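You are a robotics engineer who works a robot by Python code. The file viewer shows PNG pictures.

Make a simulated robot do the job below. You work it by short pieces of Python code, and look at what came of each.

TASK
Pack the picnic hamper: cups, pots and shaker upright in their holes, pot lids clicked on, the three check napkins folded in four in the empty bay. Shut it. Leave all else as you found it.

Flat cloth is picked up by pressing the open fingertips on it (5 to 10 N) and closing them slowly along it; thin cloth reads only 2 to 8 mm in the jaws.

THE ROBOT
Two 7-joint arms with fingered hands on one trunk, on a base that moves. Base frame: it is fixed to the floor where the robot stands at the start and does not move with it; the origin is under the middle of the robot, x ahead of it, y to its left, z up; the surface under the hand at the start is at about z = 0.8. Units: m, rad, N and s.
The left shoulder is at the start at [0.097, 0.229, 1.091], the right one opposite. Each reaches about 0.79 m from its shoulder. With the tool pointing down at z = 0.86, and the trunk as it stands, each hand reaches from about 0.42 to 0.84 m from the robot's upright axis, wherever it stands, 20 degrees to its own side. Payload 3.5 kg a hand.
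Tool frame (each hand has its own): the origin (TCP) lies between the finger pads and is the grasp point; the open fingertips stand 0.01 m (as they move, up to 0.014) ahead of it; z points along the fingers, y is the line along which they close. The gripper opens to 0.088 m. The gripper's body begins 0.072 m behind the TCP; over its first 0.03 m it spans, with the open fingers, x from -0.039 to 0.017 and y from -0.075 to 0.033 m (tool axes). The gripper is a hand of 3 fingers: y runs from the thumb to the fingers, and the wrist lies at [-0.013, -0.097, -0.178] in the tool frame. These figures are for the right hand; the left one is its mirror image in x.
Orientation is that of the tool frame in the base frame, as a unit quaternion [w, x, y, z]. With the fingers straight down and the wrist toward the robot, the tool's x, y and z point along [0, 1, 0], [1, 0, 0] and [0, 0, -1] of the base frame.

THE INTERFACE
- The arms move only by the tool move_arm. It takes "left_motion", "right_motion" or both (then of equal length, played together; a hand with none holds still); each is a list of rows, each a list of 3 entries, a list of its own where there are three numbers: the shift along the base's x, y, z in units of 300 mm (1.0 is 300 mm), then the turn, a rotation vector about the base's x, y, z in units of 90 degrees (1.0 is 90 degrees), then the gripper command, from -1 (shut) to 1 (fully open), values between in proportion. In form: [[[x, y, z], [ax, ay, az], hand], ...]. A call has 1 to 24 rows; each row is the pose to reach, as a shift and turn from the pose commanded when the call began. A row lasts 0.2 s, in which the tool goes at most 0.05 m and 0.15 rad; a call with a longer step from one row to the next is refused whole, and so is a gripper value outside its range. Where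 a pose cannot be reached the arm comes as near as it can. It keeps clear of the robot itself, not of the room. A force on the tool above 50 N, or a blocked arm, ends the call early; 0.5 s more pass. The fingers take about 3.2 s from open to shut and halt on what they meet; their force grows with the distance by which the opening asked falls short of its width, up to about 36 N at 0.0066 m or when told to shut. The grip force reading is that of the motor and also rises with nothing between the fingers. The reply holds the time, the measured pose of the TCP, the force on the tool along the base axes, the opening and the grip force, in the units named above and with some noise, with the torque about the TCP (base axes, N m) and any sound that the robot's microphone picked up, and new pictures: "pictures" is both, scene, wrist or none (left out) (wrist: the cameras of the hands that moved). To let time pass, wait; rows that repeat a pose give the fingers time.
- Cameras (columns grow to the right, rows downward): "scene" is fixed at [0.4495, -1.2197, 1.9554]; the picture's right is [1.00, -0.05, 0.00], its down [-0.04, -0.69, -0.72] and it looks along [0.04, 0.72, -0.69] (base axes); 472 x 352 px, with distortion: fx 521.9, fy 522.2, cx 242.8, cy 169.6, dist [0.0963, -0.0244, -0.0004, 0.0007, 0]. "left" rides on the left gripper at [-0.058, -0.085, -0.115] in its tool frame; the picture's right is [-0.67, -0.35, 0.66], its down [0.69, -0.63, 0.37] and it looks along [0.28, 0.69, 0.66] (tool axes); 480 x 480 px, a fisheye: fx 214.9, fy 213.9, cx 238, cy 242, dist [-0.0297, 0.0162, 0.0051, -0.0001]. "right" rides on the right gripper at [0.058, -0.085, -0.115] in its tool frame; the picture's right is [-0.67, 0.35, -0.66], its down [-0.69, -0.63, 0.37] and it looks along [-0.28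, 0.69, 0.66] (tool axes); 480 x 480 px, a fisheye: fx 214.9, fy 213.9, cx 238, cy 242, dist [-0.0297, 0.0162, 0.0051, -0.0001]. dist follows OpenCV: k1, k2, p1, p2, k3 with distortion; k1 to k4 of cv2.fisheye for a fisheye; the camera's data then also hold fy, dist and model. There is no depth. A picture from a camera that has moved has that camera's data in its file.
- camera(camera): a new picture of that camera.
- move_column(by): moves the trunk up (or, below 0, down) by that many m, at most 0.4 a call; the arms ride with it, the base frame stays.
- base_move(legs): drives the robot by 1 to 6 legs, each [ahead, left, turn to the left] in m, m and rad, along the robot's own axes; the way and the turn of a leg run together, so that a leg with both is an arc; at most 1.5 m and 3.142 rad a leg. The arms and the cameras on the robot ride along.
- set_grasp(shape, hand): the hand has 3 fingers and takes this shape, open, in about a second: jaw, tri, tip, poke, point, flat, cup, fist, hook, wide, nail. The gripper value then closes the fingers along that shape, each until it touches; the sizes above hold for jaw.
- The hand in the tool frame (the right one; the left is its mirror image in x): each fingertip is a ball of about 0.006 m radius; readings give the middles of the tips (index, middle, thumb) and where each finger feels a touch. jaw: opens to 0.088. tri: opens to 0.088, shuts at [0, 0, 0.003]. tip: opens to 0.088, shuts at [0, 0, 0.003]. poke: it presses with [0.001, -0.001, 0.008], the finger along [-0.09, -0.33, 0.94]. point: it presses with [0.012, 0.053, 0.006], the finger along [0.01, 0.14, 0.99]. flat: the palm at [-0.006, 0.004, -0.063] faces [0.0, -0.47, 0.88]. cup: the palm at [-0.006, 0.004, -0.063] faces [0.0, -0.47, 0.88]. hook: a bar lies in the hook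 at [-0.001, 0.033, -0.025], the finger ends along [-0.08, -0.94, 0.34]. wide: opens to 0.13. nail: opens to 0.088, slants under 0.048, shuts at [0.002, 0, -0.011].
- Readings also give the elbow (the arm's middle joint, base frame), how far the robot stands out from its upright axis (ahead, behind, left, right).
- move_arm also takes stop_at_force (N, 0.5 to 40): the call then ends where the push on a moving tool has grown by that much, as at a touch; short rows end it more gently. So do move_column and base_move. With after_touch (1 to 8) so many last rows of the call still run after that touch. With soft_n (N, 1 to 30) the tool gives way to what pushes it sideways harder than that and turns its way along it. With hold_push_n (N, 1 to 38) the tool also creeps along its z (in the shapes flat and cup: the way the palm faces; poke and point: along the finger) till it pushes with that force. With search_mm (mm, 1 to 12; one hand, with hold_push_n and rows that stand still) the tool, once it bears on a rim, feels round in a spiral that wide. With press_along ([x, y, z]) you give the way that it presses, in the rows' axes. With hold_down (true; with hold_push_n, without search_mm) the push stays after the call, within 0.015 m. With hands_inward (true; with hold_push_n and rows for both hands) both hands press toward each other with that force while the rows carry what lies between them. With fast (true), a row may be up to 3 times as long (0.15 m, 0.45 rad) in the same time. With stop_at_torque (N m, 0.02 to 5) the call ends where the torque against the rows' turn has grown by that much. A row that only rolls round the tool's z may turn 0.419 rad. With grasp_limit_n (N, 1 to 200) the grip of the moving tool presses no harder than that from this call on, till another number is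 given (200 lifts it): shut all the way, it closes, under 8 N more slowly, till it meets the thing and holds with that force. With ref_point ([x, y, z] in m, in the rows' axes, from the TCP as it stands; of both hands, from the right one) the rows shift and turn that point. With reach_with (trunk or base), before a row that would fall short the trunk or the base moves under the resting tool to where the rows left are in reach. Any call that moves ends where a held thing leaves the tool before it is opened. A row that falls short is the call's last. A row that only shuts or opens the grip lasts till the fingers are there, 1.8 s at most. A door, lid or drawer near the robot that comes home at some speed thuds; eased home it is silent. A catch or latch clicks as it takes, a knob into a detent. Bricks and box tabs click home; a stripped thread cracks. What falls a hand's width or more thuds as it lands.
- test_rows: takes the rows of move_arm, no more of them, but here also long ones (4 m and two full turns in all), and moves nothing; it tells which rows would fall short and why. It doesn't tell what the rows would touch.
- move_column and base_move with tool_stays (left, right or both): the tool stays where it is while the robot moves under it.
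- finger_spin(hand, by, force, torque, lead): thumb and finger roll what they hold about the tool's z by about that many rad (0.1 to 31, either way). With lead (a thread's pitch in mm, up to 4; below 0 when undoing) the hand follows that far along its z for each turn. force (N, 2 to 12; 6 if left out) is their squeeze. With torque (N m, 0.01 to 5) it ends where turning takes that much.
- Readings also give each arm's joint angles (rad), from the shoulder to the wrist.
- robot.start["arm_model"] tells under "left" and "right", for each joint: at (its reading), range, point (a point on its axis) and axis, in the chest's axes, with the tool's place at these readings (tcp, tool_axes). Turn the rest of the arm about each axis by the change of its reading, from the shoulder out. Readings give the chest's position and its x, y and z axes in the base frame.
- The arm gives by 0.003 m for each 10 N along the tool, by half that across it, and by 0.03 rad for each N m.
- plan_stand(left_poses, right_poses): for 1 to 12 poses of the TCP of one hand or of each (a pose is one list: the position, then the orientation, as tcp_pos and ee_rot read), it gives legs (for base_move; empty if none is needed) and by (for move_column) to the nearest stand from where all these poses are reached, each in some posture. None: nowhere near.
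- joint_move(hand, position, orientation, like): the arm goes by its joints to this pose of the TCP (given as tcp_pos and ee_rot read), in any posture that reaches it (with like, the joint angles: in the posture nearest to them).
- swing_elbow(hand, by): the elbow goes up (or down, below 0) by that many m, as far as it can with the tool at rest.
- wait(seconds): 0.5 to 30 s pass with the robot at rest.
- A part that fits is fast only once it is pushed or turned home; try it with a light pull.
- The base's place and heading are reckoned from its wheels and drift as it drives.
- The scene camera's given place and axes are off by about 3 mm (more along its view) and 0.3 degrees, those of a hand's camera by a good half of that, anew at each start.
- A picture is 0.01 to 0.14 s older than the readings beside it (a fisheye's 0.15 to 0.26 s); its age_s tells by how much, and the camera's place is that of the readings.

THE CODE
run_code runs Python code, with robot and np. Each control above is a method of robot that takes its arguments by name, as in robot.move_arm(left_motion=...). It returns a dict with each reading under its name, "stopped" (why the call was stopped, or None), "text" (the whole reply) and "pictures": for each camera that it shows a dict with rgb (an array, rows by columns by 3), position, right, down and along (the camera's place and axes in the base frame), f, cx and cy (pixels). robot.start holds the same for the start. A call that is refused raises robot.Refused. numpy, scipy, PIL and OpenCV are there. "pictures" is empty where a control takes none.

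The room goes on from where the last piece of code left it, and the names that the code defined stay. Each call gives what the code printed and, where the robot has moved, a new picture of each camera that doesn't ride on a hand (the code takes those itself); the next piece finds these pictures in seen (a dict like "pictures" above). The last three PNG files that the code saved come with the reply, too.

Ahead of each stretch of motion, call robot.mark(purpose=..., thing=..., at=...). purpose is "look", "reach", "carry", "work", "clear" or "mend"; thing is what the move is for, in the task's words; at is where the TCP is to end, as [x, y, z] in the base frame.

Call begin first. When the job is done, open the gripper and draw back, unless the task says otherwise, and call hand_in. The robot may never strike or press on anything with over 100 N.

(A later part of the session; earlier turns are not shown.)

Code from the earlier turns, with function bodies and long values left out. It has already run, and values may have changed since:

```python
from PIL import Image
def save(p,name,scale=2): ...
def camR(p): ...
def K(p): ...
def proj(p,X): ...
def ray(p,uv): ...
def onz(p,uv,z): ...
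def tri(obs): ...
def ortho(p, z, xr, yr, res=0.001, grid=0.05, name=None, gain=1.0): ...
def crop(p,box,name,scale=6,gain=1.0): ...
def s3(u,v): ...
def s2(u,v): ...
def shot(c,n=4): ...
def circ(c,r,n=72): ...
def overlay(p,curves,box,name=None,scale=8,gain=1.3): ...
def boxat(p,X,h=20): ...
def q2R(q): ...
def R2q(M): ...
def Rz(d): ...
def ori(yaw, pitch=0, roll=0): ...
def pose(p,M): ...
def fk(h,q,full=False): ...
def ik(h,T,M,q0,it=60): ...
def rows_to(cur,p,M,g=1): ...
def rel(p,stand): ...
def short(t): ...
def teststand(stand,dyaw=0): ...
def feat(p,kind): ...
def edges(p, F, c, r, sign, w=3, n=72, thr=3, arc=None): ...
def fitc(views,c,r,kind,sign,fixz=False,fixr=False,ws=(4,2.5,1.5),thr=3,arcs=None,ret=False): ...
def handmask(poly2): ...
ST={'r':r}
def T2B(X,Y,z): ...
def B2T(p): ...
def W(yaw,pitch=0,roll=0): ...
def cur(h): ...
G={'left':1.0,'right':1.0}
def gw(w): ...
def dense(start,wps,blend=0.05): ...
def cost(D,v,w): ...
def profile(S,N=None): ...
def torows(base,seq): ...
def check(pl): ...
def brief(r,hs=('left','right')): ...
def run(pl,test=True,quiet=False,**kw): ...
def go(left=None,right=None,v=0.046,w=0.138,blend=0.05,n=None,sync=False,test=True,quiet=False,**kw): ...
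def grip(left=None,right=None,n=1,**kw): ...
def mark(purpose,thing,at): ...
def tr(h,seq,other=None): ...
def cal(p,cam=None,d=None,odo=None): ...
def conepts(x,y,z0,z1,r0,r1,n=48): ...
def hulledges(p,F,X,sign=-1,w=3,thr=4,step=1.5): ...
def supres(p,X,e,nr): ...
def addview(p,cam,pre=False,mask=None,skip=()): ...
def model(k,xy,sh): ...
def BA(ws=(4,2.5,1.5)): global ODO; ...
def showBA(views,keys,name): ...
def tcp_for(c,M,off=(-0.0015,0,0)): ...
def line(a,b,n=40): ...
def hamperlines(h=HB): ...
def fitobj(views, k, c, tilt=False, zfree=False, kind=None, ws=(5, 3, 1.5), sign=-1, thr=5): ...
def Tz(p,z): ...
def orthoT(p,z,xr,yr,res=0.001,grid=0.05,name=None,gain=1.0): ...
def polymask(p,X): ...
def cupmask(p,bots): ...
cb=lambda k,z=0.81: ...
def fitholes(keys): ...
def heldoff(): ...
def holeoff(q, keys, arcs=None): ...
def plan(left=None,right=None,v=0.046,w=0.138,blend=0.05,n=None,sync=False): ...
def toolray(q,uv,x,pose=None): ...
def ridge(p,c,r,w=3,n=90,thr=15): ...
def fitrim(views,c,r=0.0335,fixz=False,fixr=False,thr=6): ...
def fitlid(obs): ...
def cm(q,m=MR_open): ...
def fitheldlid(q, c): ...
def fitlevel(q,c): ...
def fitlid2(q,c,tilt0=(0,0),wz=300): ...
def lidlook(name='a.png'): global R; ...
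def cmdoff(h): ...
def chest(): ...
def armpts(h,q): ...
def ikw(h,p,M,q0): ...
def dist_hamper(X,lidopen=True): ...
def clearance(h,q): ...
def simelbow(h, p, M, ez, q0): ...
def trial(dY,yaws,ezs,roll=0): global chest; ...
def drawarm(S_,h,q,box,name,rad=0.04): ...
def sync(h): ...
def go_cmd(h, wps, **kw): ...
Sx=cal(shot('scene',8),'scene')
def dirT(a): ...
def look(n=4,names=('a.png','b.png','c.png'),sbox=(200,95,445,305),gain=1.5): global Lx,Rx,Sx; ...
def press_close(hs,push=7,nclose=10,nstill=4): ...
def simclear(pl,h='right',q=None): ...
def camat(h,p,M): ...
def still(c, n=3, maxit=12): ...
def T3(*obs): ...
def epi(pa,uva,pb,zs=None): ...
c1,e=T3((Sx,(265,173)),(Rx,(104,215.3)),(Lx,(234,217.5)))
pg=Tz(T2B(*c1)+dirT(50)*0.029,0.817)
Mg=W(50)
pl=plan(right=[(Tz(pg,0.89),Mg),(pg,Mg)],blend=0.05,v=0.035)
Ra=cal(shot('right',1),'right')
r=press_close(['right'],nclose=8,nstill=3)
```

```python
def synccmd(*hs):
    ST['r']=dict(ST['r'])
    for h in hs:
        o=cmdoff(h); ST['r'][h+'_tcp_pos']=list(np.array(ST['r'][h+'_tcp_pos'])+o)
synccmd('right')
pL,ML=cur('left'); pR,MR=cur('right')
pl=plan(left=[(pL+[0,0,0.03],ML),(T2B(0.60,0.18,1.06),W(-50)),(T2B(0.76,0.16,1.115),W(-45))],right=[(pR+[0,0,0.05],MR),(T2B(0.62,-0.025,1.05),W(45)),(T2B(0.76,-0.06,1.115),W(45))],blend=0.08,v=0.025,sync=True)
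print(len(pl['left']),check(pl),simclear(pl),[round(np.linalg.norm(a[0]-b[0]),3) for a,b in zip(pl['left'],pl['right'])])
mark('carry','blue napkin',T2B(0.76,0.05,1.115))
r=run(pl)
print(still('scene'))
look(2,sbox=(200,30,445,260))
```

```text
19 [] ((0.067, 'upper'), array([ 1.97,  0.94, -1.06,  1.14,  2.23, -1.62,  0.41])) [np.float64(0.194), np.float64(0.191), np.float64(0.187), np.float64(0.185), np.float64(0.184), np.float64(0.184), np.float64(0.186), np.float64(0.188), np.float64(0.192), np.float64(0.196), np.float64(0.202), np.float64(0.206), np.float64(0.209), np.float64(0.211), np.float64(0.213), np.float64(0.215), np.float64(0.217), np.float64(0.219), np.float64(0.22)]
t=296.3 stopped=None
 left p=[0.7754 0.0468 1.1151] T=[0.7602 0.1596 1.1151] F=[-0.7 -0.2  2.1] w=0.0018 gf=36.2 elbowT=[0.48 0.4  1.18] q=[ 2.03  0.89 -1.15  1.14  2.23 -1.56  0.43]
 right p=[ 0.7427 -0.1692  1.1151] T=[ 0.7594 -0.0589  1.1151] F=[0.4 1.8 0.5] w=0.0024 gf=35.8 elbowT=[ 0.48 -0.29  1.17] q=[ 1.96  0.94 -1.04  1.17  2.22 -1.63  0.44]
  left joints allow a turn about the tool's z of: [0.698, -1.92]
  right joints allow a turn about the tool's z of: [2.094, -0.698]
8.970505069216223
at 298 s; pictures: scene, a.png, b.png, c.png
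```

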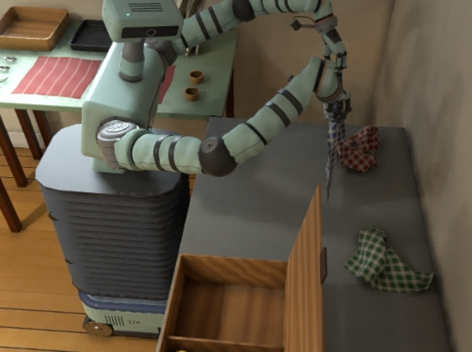

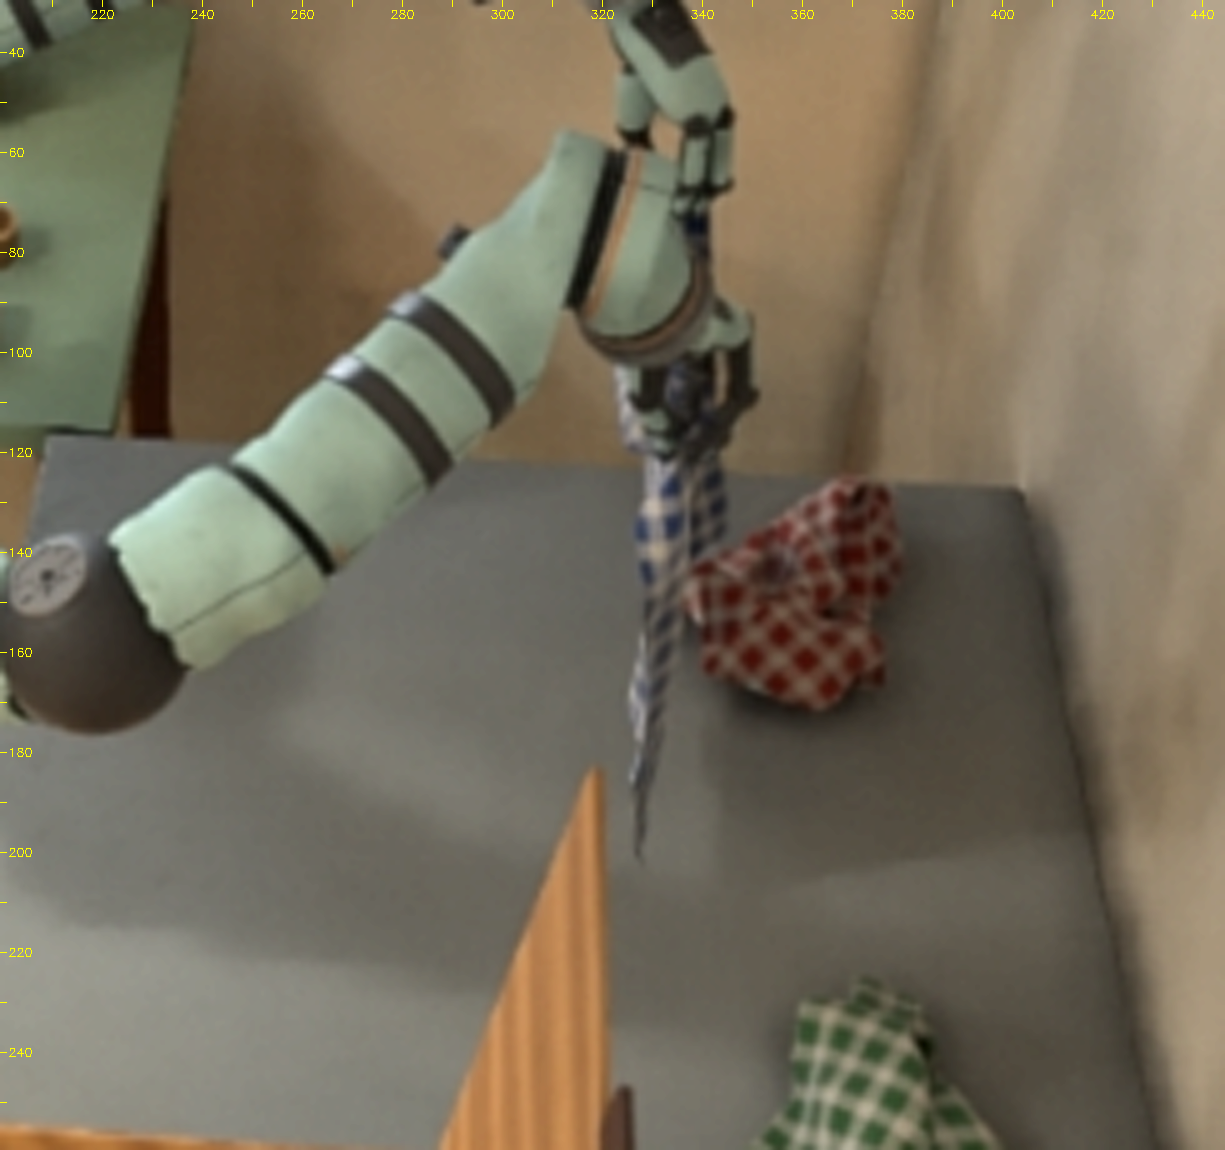

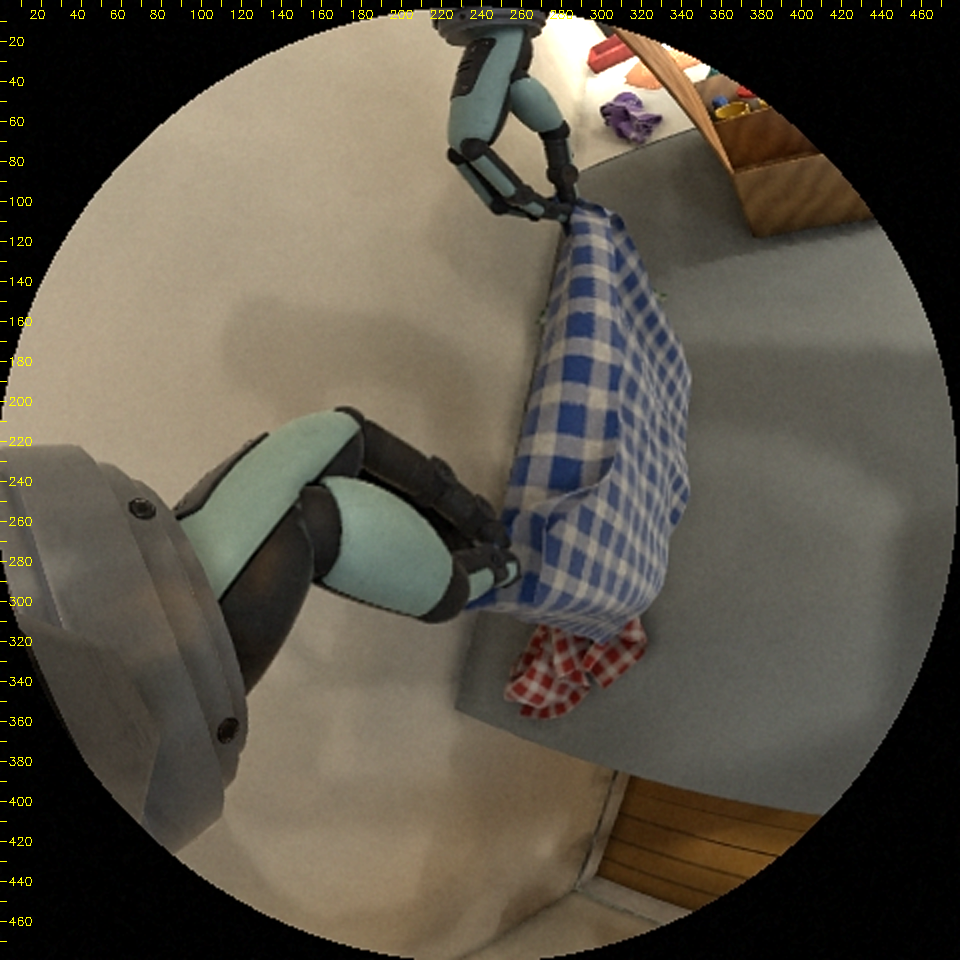

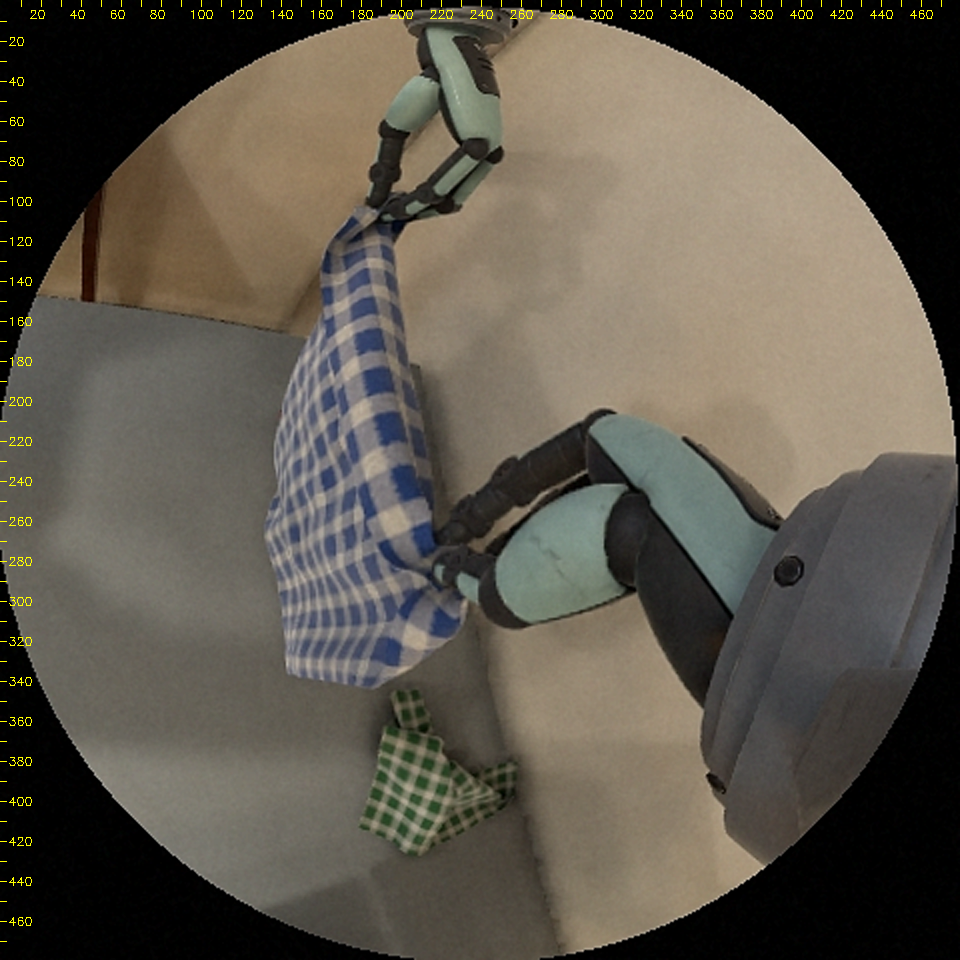

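```python
print(still('left'))
look(3,sbox=(200,30,445,260))
crop(Lx,(220,85,370,345),'b.png',4,1.7); crop(Rx,(115,85,265,355),'c.png',4,1.7);
print(T3((Sx,(327.5,202)),(Rx,(143,336)),(Lx,(345,188))))
```

```text
4.691114345619871
(array([ 0.7706, -0.1031,  0.8451]), [0.0015, 0.0024, 0.0018])
at 298 s; pictures: a.png, b.png, c.png
```

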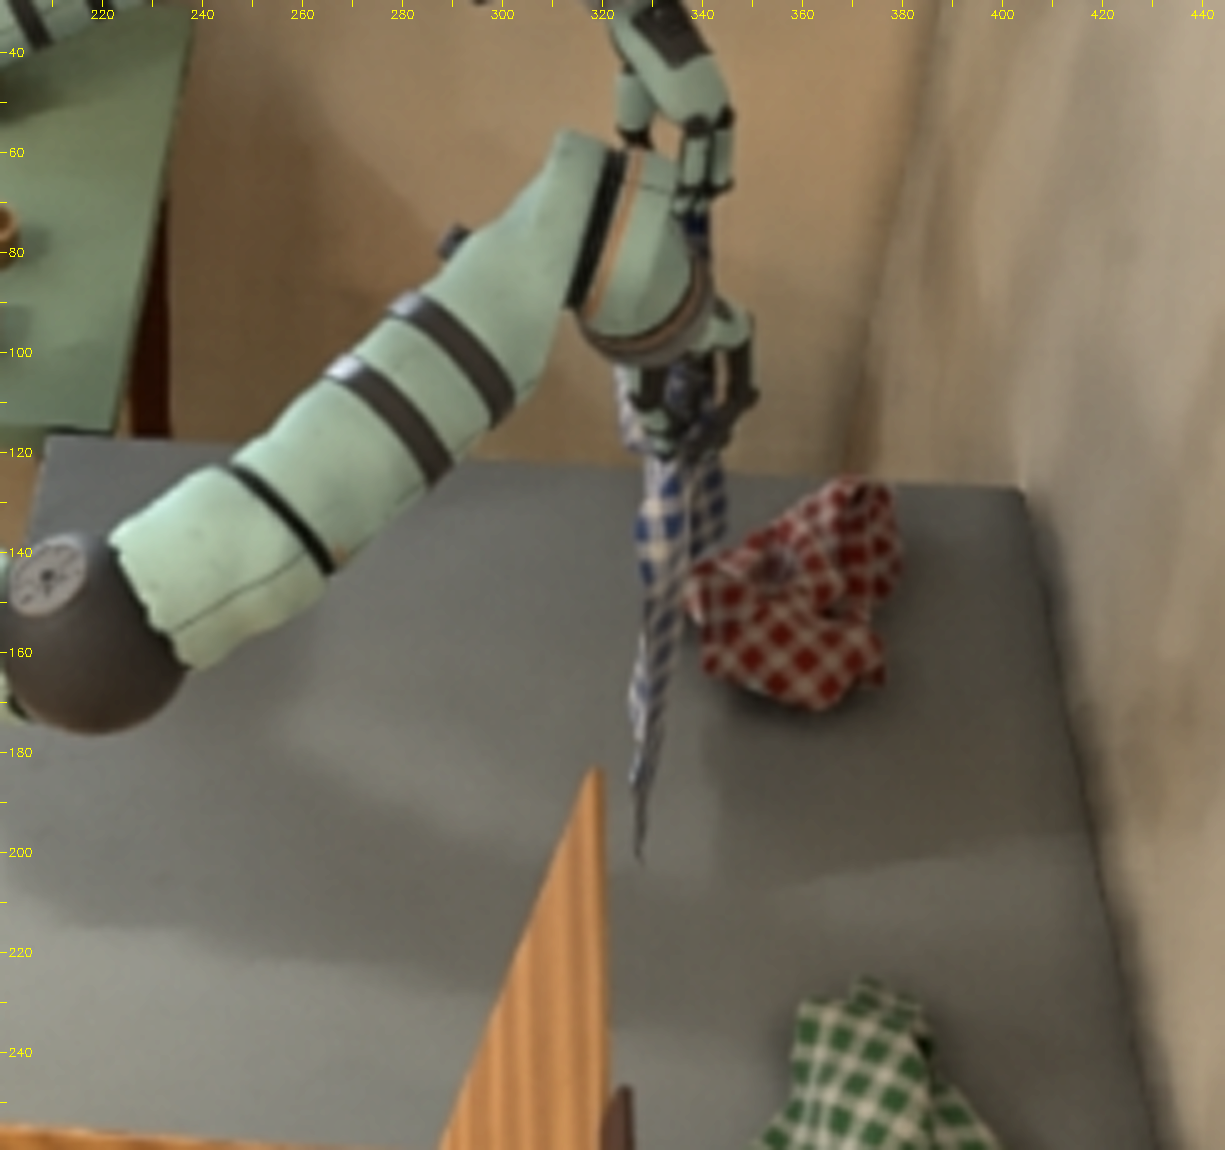

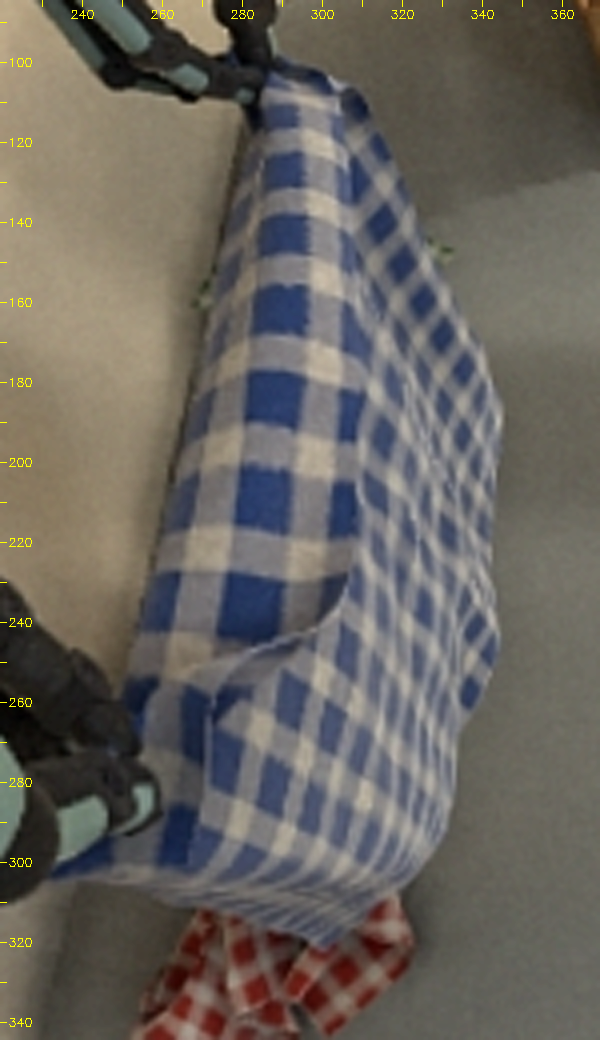

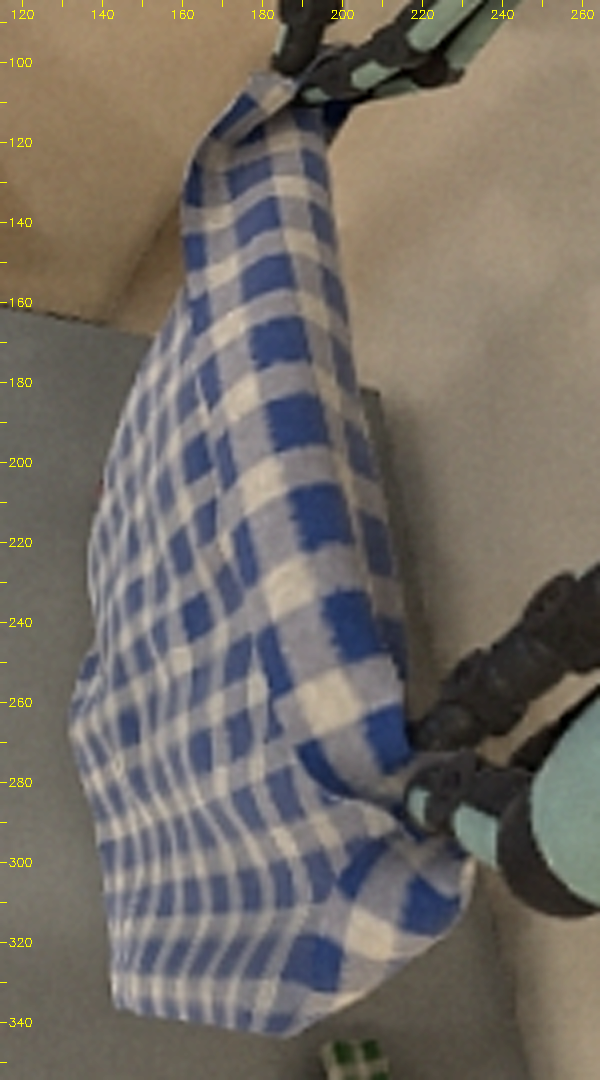

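```python
def both(wps,Yl,Yr,yl=-45,yr=45,g=None):
    return dict(left=[(T2B(x,Yl,z),W(yl),g) for x,z in wps],right=[(T2B(x,Yr,z),W(yr),g) for x,z in wps])
def smooth(pl_kw,n):
    # minimum-jerk timing over n rows
    D={h:dense(cur(h)+(G[h],),wp,0.05) for h,wp in pl_kw.items()}; out={}
    t=np.arange(1,n+1)/n; s=10*t**3-15*t**4+6*t**5
    for h,(X,Q,g) in D.items():
        C=cost(D[h],0.046,0.138); i=np.clip(np.round(np.interp(s*C[-1],C,np.arange(len(X)))).astype(int),0,len(X)-1)
        out[h]=[(X[j],Q[j].as_matrix(),float(g[j])) for j in i]
    return out
Yl,Yr=0.155,-0.067
mark('work','blue napkin',T2B(0.755,0.045,0.90))
pl=smooth(both([(0.545,1.085)],Yl,Yr),14); print(check(pl),simclear(pl))
r=run(pl)
pl=plan(**both([(0.555,1.065),(0.61,1.025),(0.76,0.905)],Yl,Yr),v=0.02,blend=0.03); print(len(pl['left']),check(pl),simclear(pl))
r=run(pl)
print(still('scene'))
look(3)
```

```text
[] ((0.145, 'fore'), array([ 1.91,  1.45, -0.98,  2.19,  2.25, -1.47,  0.95]))
t=301.5 stopped=None
 left p=[0.5618 0.0735 1.0844] T=[0.545  0.1548 1.0844] F=[ 0.2 -1.9  1.4] w=0.0018 gf=35.7 elbowT=[0.4 0.5 1.2] q=[ 2.09  1.34 -1.16  2.17  2.2  -1.4   1.03]
 right p=[ 0.5291 -0.1461  1.0848] T=[ 0.5448 -0.0672  1.0848] F=[0.8 2.3 0.3] w=0.0024 gf=36.2 elbowT=[ 0.38 -0.4   1.18] q=[ 1.94  1.45 -0.99  2.18  2.27 -1.47  0.95]
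  left joints allow a turn about the tool's z of: [1.047, -1.92]
  right joints allow a turn about the tool's z of: [1.92, -1.047]
16 [] ((0.099, 'upper'), array([ 1.55,  0.98, -1.1 ,  1.45,  1.84, -1.17,  0.34]))
t=305.7 stopped=None
 left p=[0.7745 0.0419 0.9045] T=[0.7601 0.1546 0.9045] F=[-1.4 -0.5  2.4] w=0.0014 gf=36.5 elbowT=[0.49 0.43 1.08] q=[ 1.66  0.91 -1.23  1.43  1.84 -1.1   0.4 ]
 right p=[ 0.743  -0.1773  0.9049] T=[ 0.7609 -0.0669  0.9049] F=[0.2 1.3 2.2] w=0.0024 gf=36.1 elbowT=[ 0.48 -0.33  1.06] q=[ 1.55  0.98 -1.08  1.47  1.83 -1.18  0.36]
  left joints allow a turn about the tool's z of: [1.047, -2.443]
  right joints allow a turn about the tool's z of: [2.443, -1.222]
1.4691164905499075
at 306 s; pictures: scene, a.png, b.png, c.png
```

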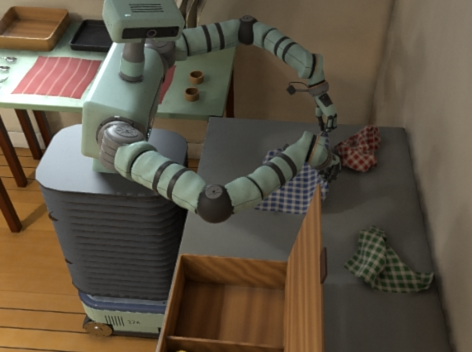

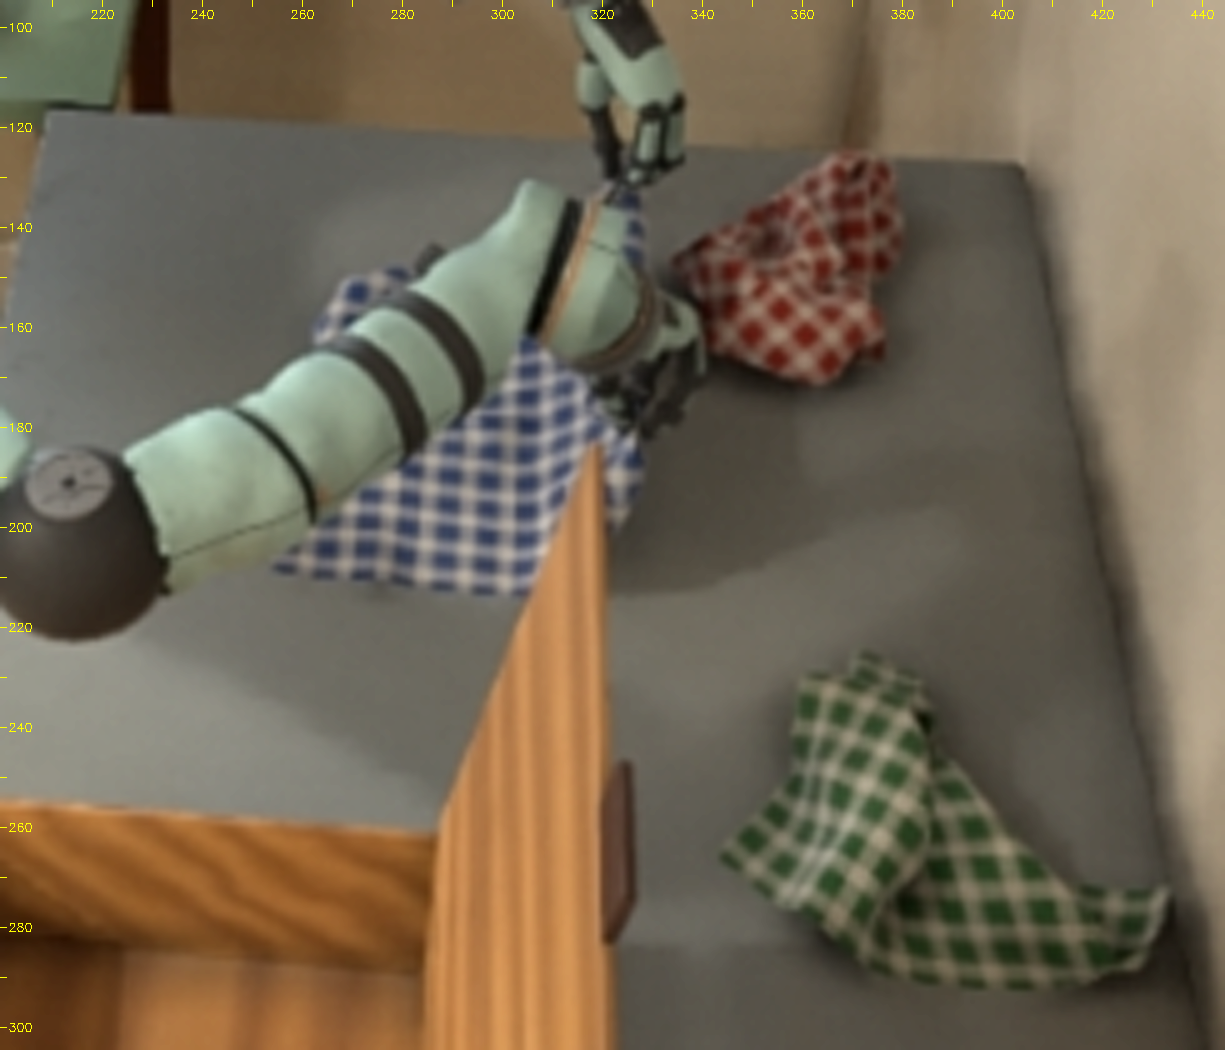

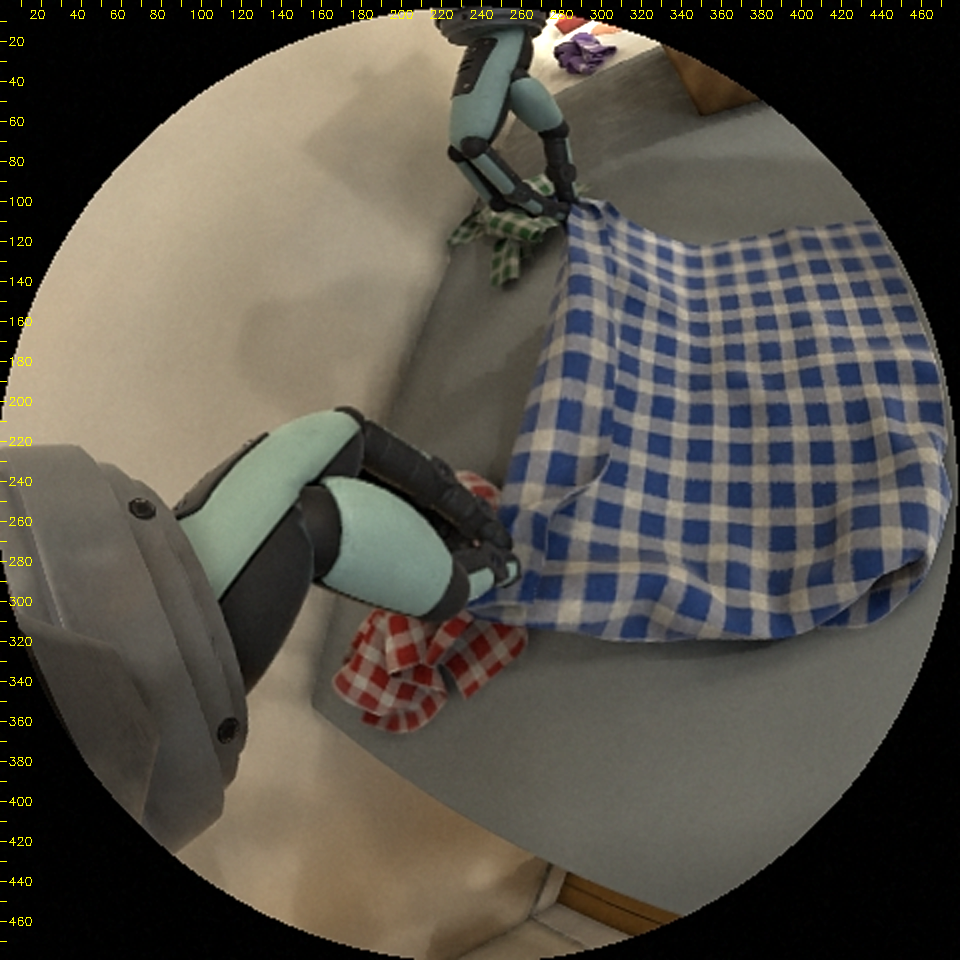

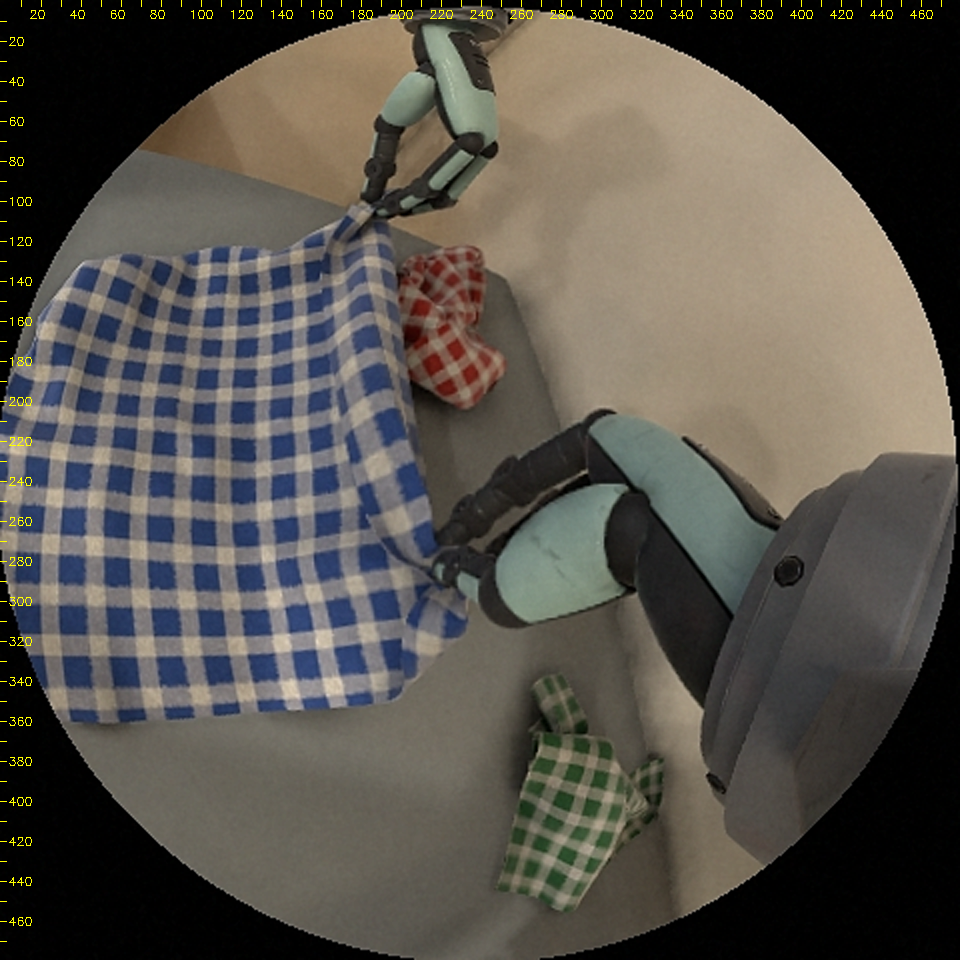

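```python
def tops(z=0.803,xr=(0.48,0.84),yr=(-0.16,0.26),views=None,name='a.png',res=0.0007):
    ims=[orthoT(q,z,xr,yr,res,0.02 if res<0.0006 else 0.04,None,1.6) for q in (views or (Lx,Rx))]
    Image.fromarray(np.hstack(ims)).save(name)
tops(); crop(Lx,(370,220,480,335),'b.png',8,1.8);
```

```text
at 306 s; pictures: a.png, b.png
```

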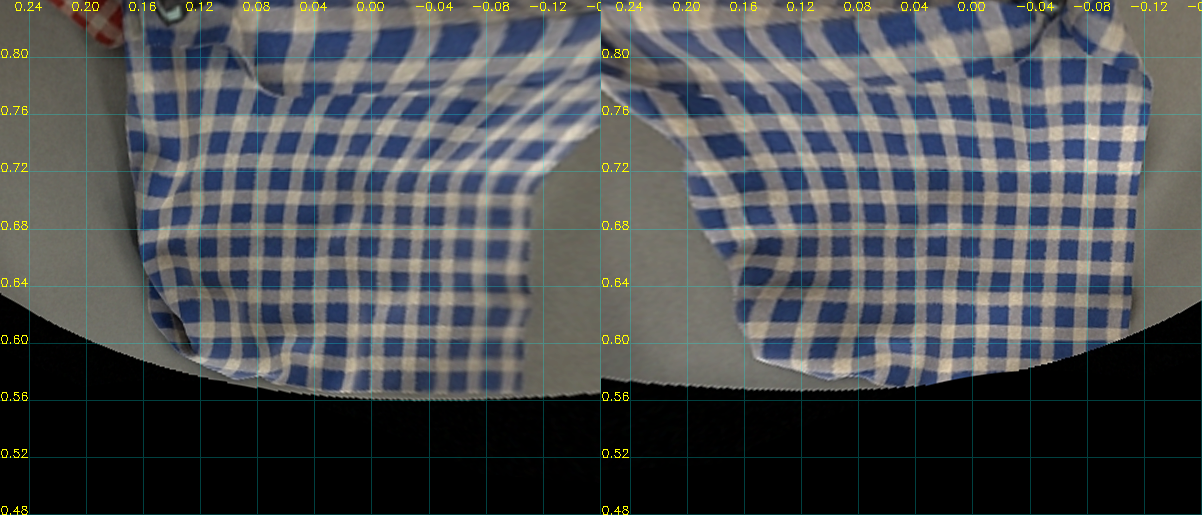

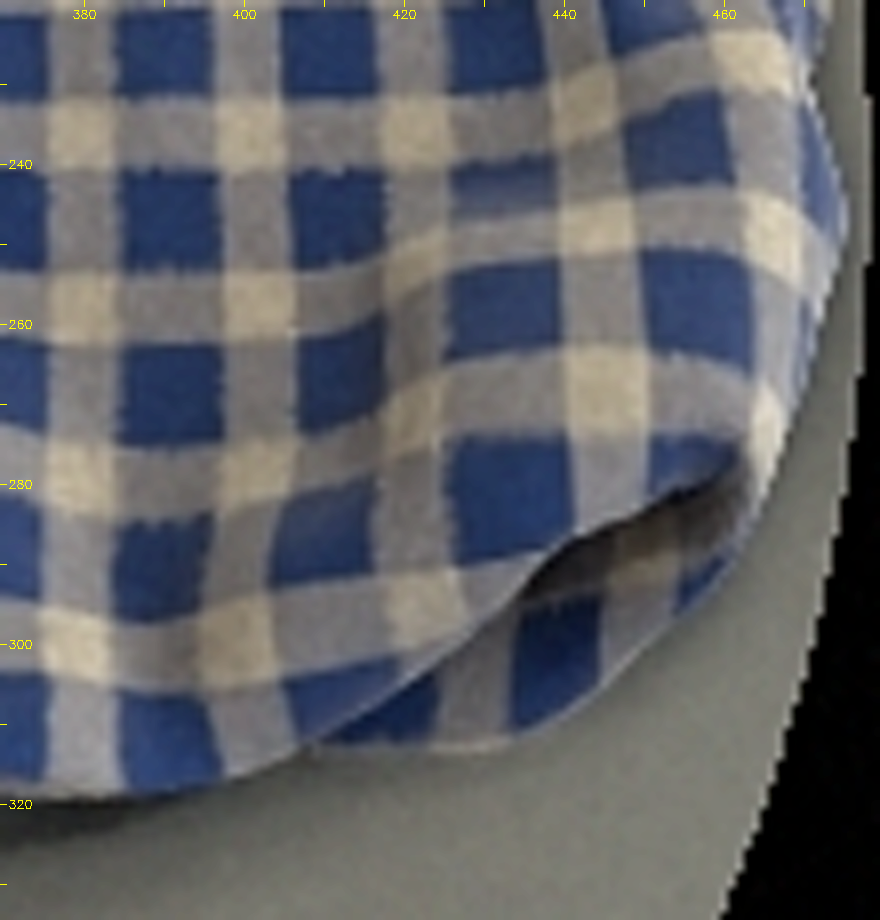

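```python
mark('mend','blue napkin',T2B(0.53,0.045,1.095))
kw=dict(left=[(T2B(0.66,Yl,1.0),W(-25)),(T2B(0.55,Yl+0.002,1.085),W(0)),(T2B(0.535,Yl+0.002,1.10),W(5))],right=[(T2B(0.66,Yr,1.0),W(40)),(T2B(0.55,Yr,1.085),W(30)),(T2B(0.535,Yr,1.10),W(28))])
pl=smooth(kw,18); print(check(pl),simclear(pl))
r=run(pl)
print(still('left'))
look(2,sbox=(200,30,445,260))
```

```text
[] ((0.098, 'upper'), array([ 2.09,  1.44, -1.07,  2.24,  2.23, -1.62,  1.39]))
t=309.5 stopped=None
 left p=[0.552  0.0773 1.101 ] T=[0.5348 0.1571 1.101 ] F=[ 0.8 -0.5  0.7] w=0.0014 gf=35.8 elbowT=[0.39 0.45 1.28] q=[ 2.53  1.18 -1.5   2.2   2.27 -1.82  2.19]
 right p=[ 0.5188 -0.144   1.1003] T=[ 0.5343 -0.0667  1.1003] F=[0.8 0.6 0.1] w=0.0010 gf=36.0 elbowT=[ 0.38 -0.39  1.21] q=[ 2.11  1.44 -1.09  2.24  2.24 -1.61  1.38]
  left joints allow a turn about the tool's z of: [1.92, -1.047]
  right joints allow a turn about the tool's z of: [1.571, -1.222]
6.610971469472791
at 310 s; pictures: scene, a.png, b.png, c.png
```

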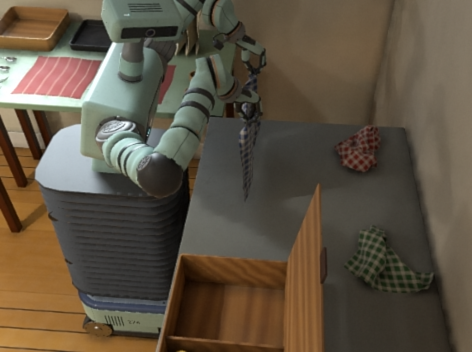

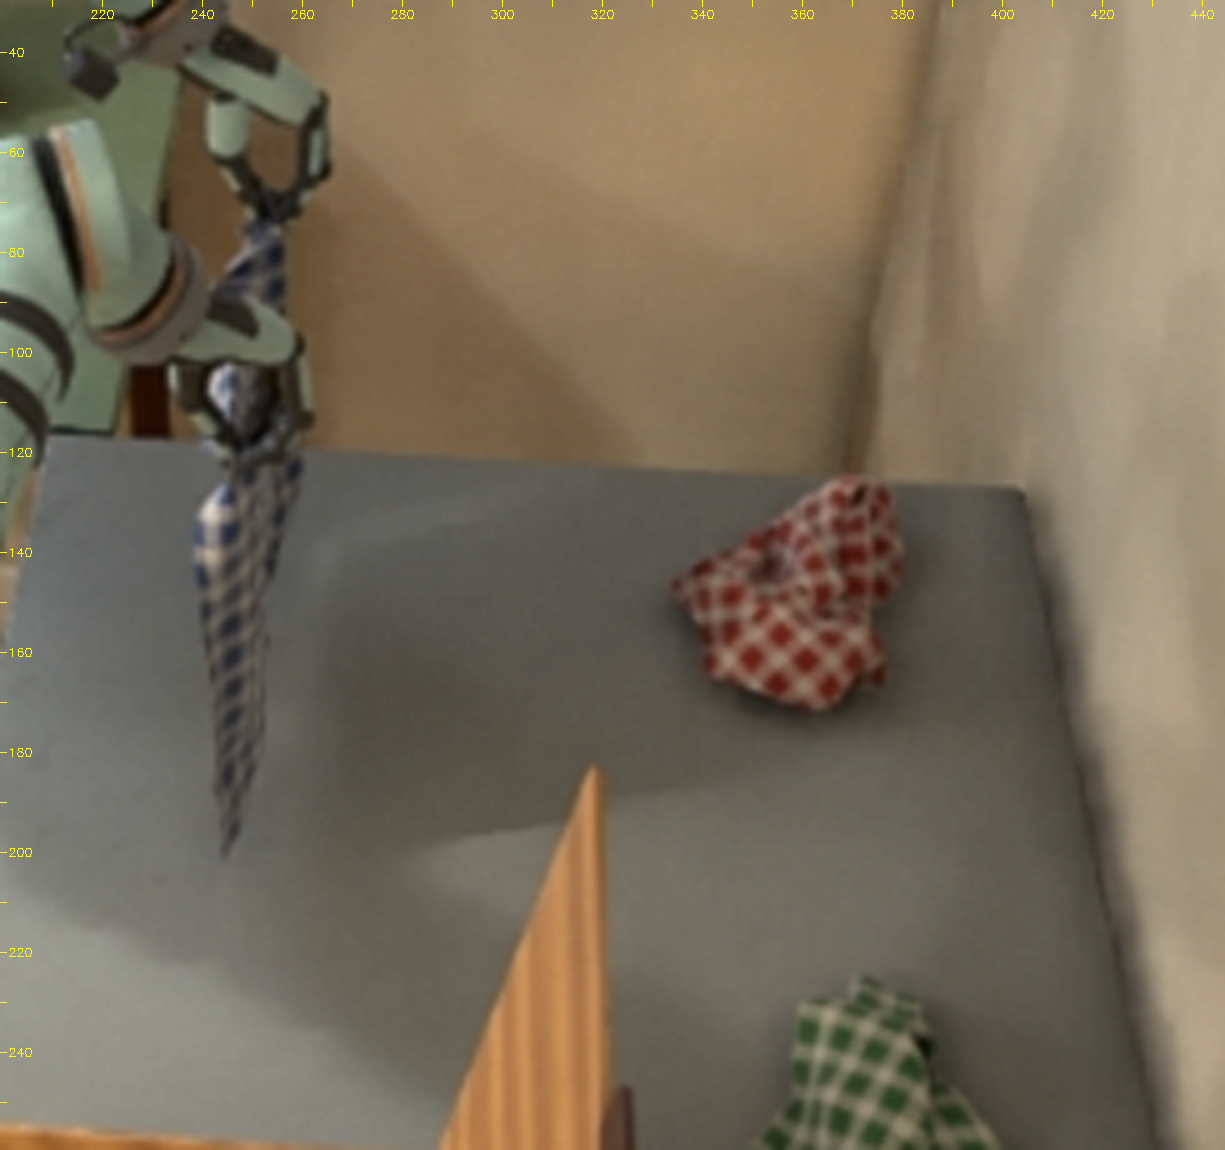

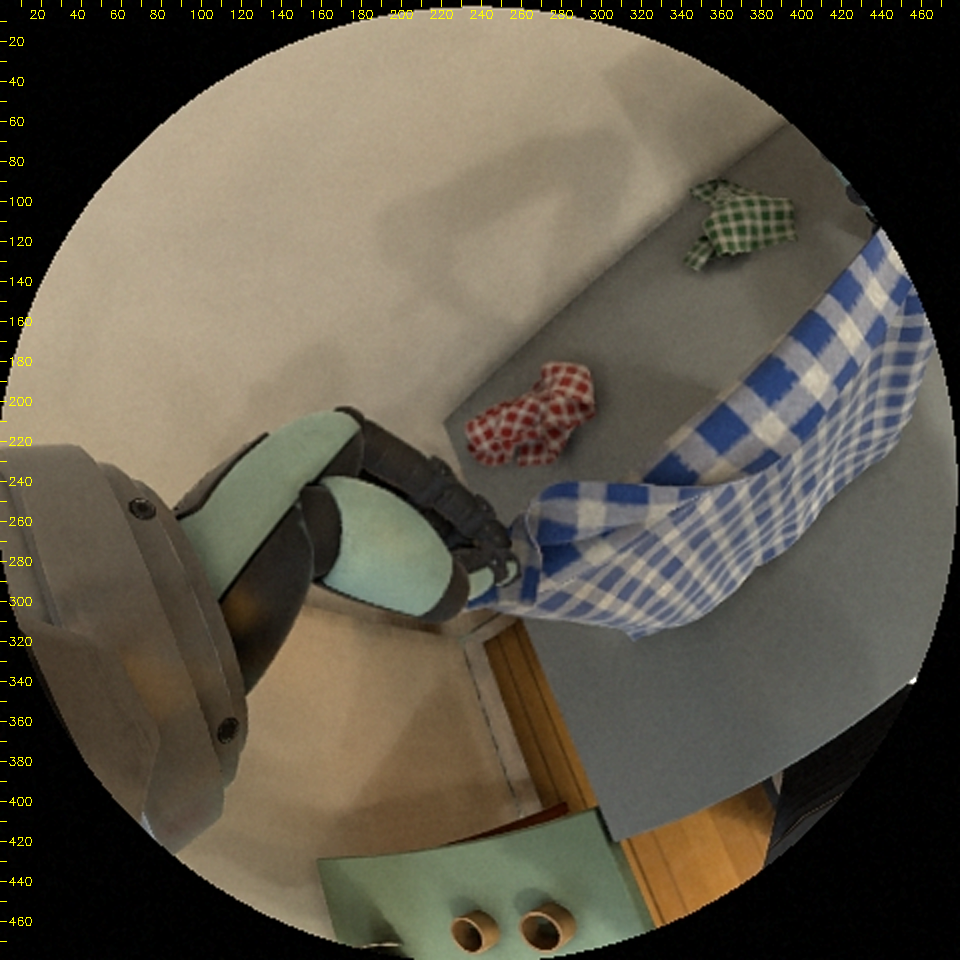

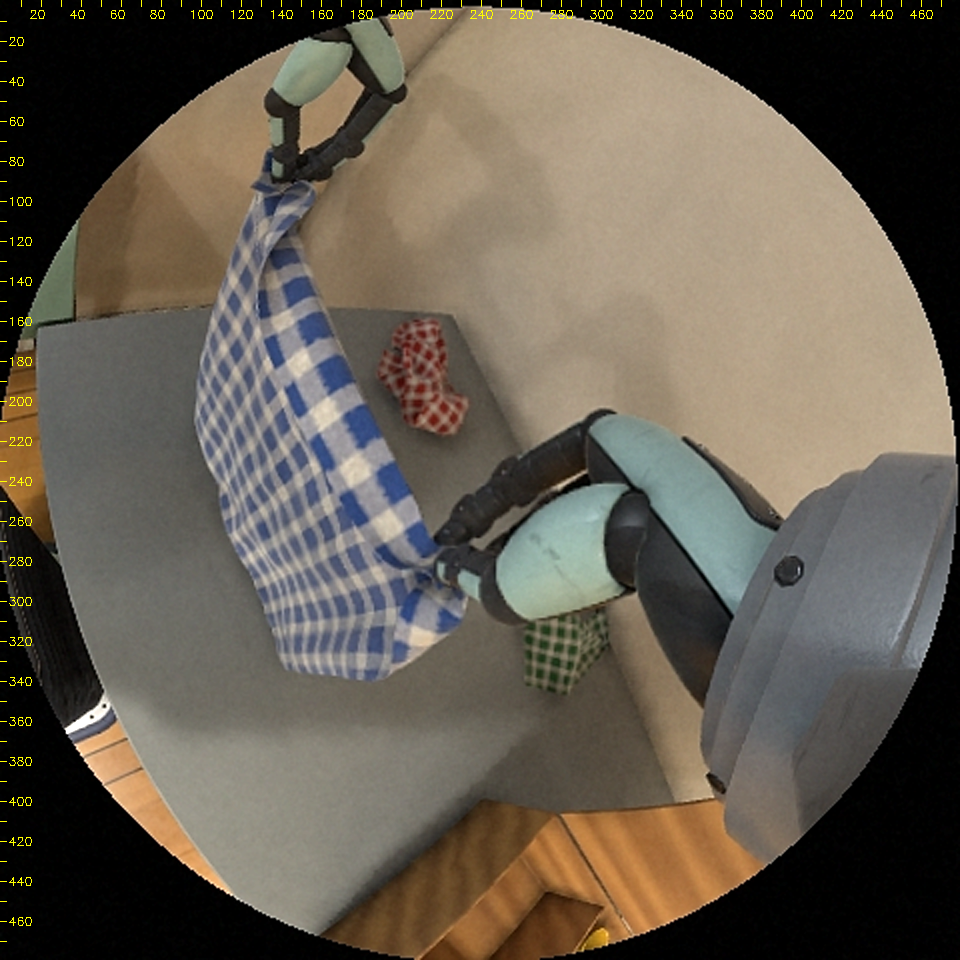

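```python
print([B2T(onz(Lx,uv,0.832)).round(3) for uv in ((318,319),(342,313),(380,283),(415,250),(445,225))],T3((Sx,(244.7,201.5)),(Rx,(142,335))))
def both2(wps,Yl,Yr): return dict(left=[(T2B(x,Yl,z),W(a)) for x,z,a,b in wps],right=[(T2B(x,Yr,z),W(b)) for x,z,a,b in wps])
Yl=0.157
mark('work','blue napkin',T2B(0.78,0.045,0.905))
pl=plan(**both2([(0.545,1.078,5,28),(0.63,1.045,5,28),(0.70,0.985,0,30),(0.785,0.905,-10,35)],Yl,Yr),v=0.025,blend=0.03); print(len(pl['left']),check(pl),simclear(pl))
r=run(pl)
print(still('scene'))
look(3); tops(xr=(0.5,0.86))
```

```text
[array([0.552, 0.196, 0.832]), array([0.536, 0.152, 0.832]), array([0.538, 0.067, 0.832]), array([ 0.54 , -0.02 ,  0.832]), array([ 0.532, -0.097,  0.832])] (array([ 0.5323, -0.1064,  0.8269]), [0.0008, 0.0008])
15 [] ((0.109, 'upper'), array([ 1.59,  0.93, -1.14,  1.37,  1.74, -1.16,  0.52]))
t=313.8 stopped=None
 left p=[0.7998 0.041  0.9041] T=[0.7852 0.1574 0.9041] F=[-0.1 -2.2  0.6] w=0.0014 gf=36.2 elbowT=[0.5  0.4  1.11] q=[ 1.81  0.84 -1.44  1.44  1.54 -1.23  1.3 ]
 right p=[ 0.7673 -0.1813  0.9047] T=[ 0.7856 -0.0673  0.9047] F=[1.1 2.5 0.3] w=0.0000 gf=36.1 elbowT=[ 0.49 -0.32  1.07] q=[ 1.59  0.93 -1.13  1.39  1.72 -1.18  0.55]
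  left joints allow a turn about the tool's z of: [1.396, -1.571]
  right joints allow a turn about the tool's z of: [2.094, -1.047]
1.1817172788792163
at 314 s; pictures: scene, b.png, c.png, a.png
```

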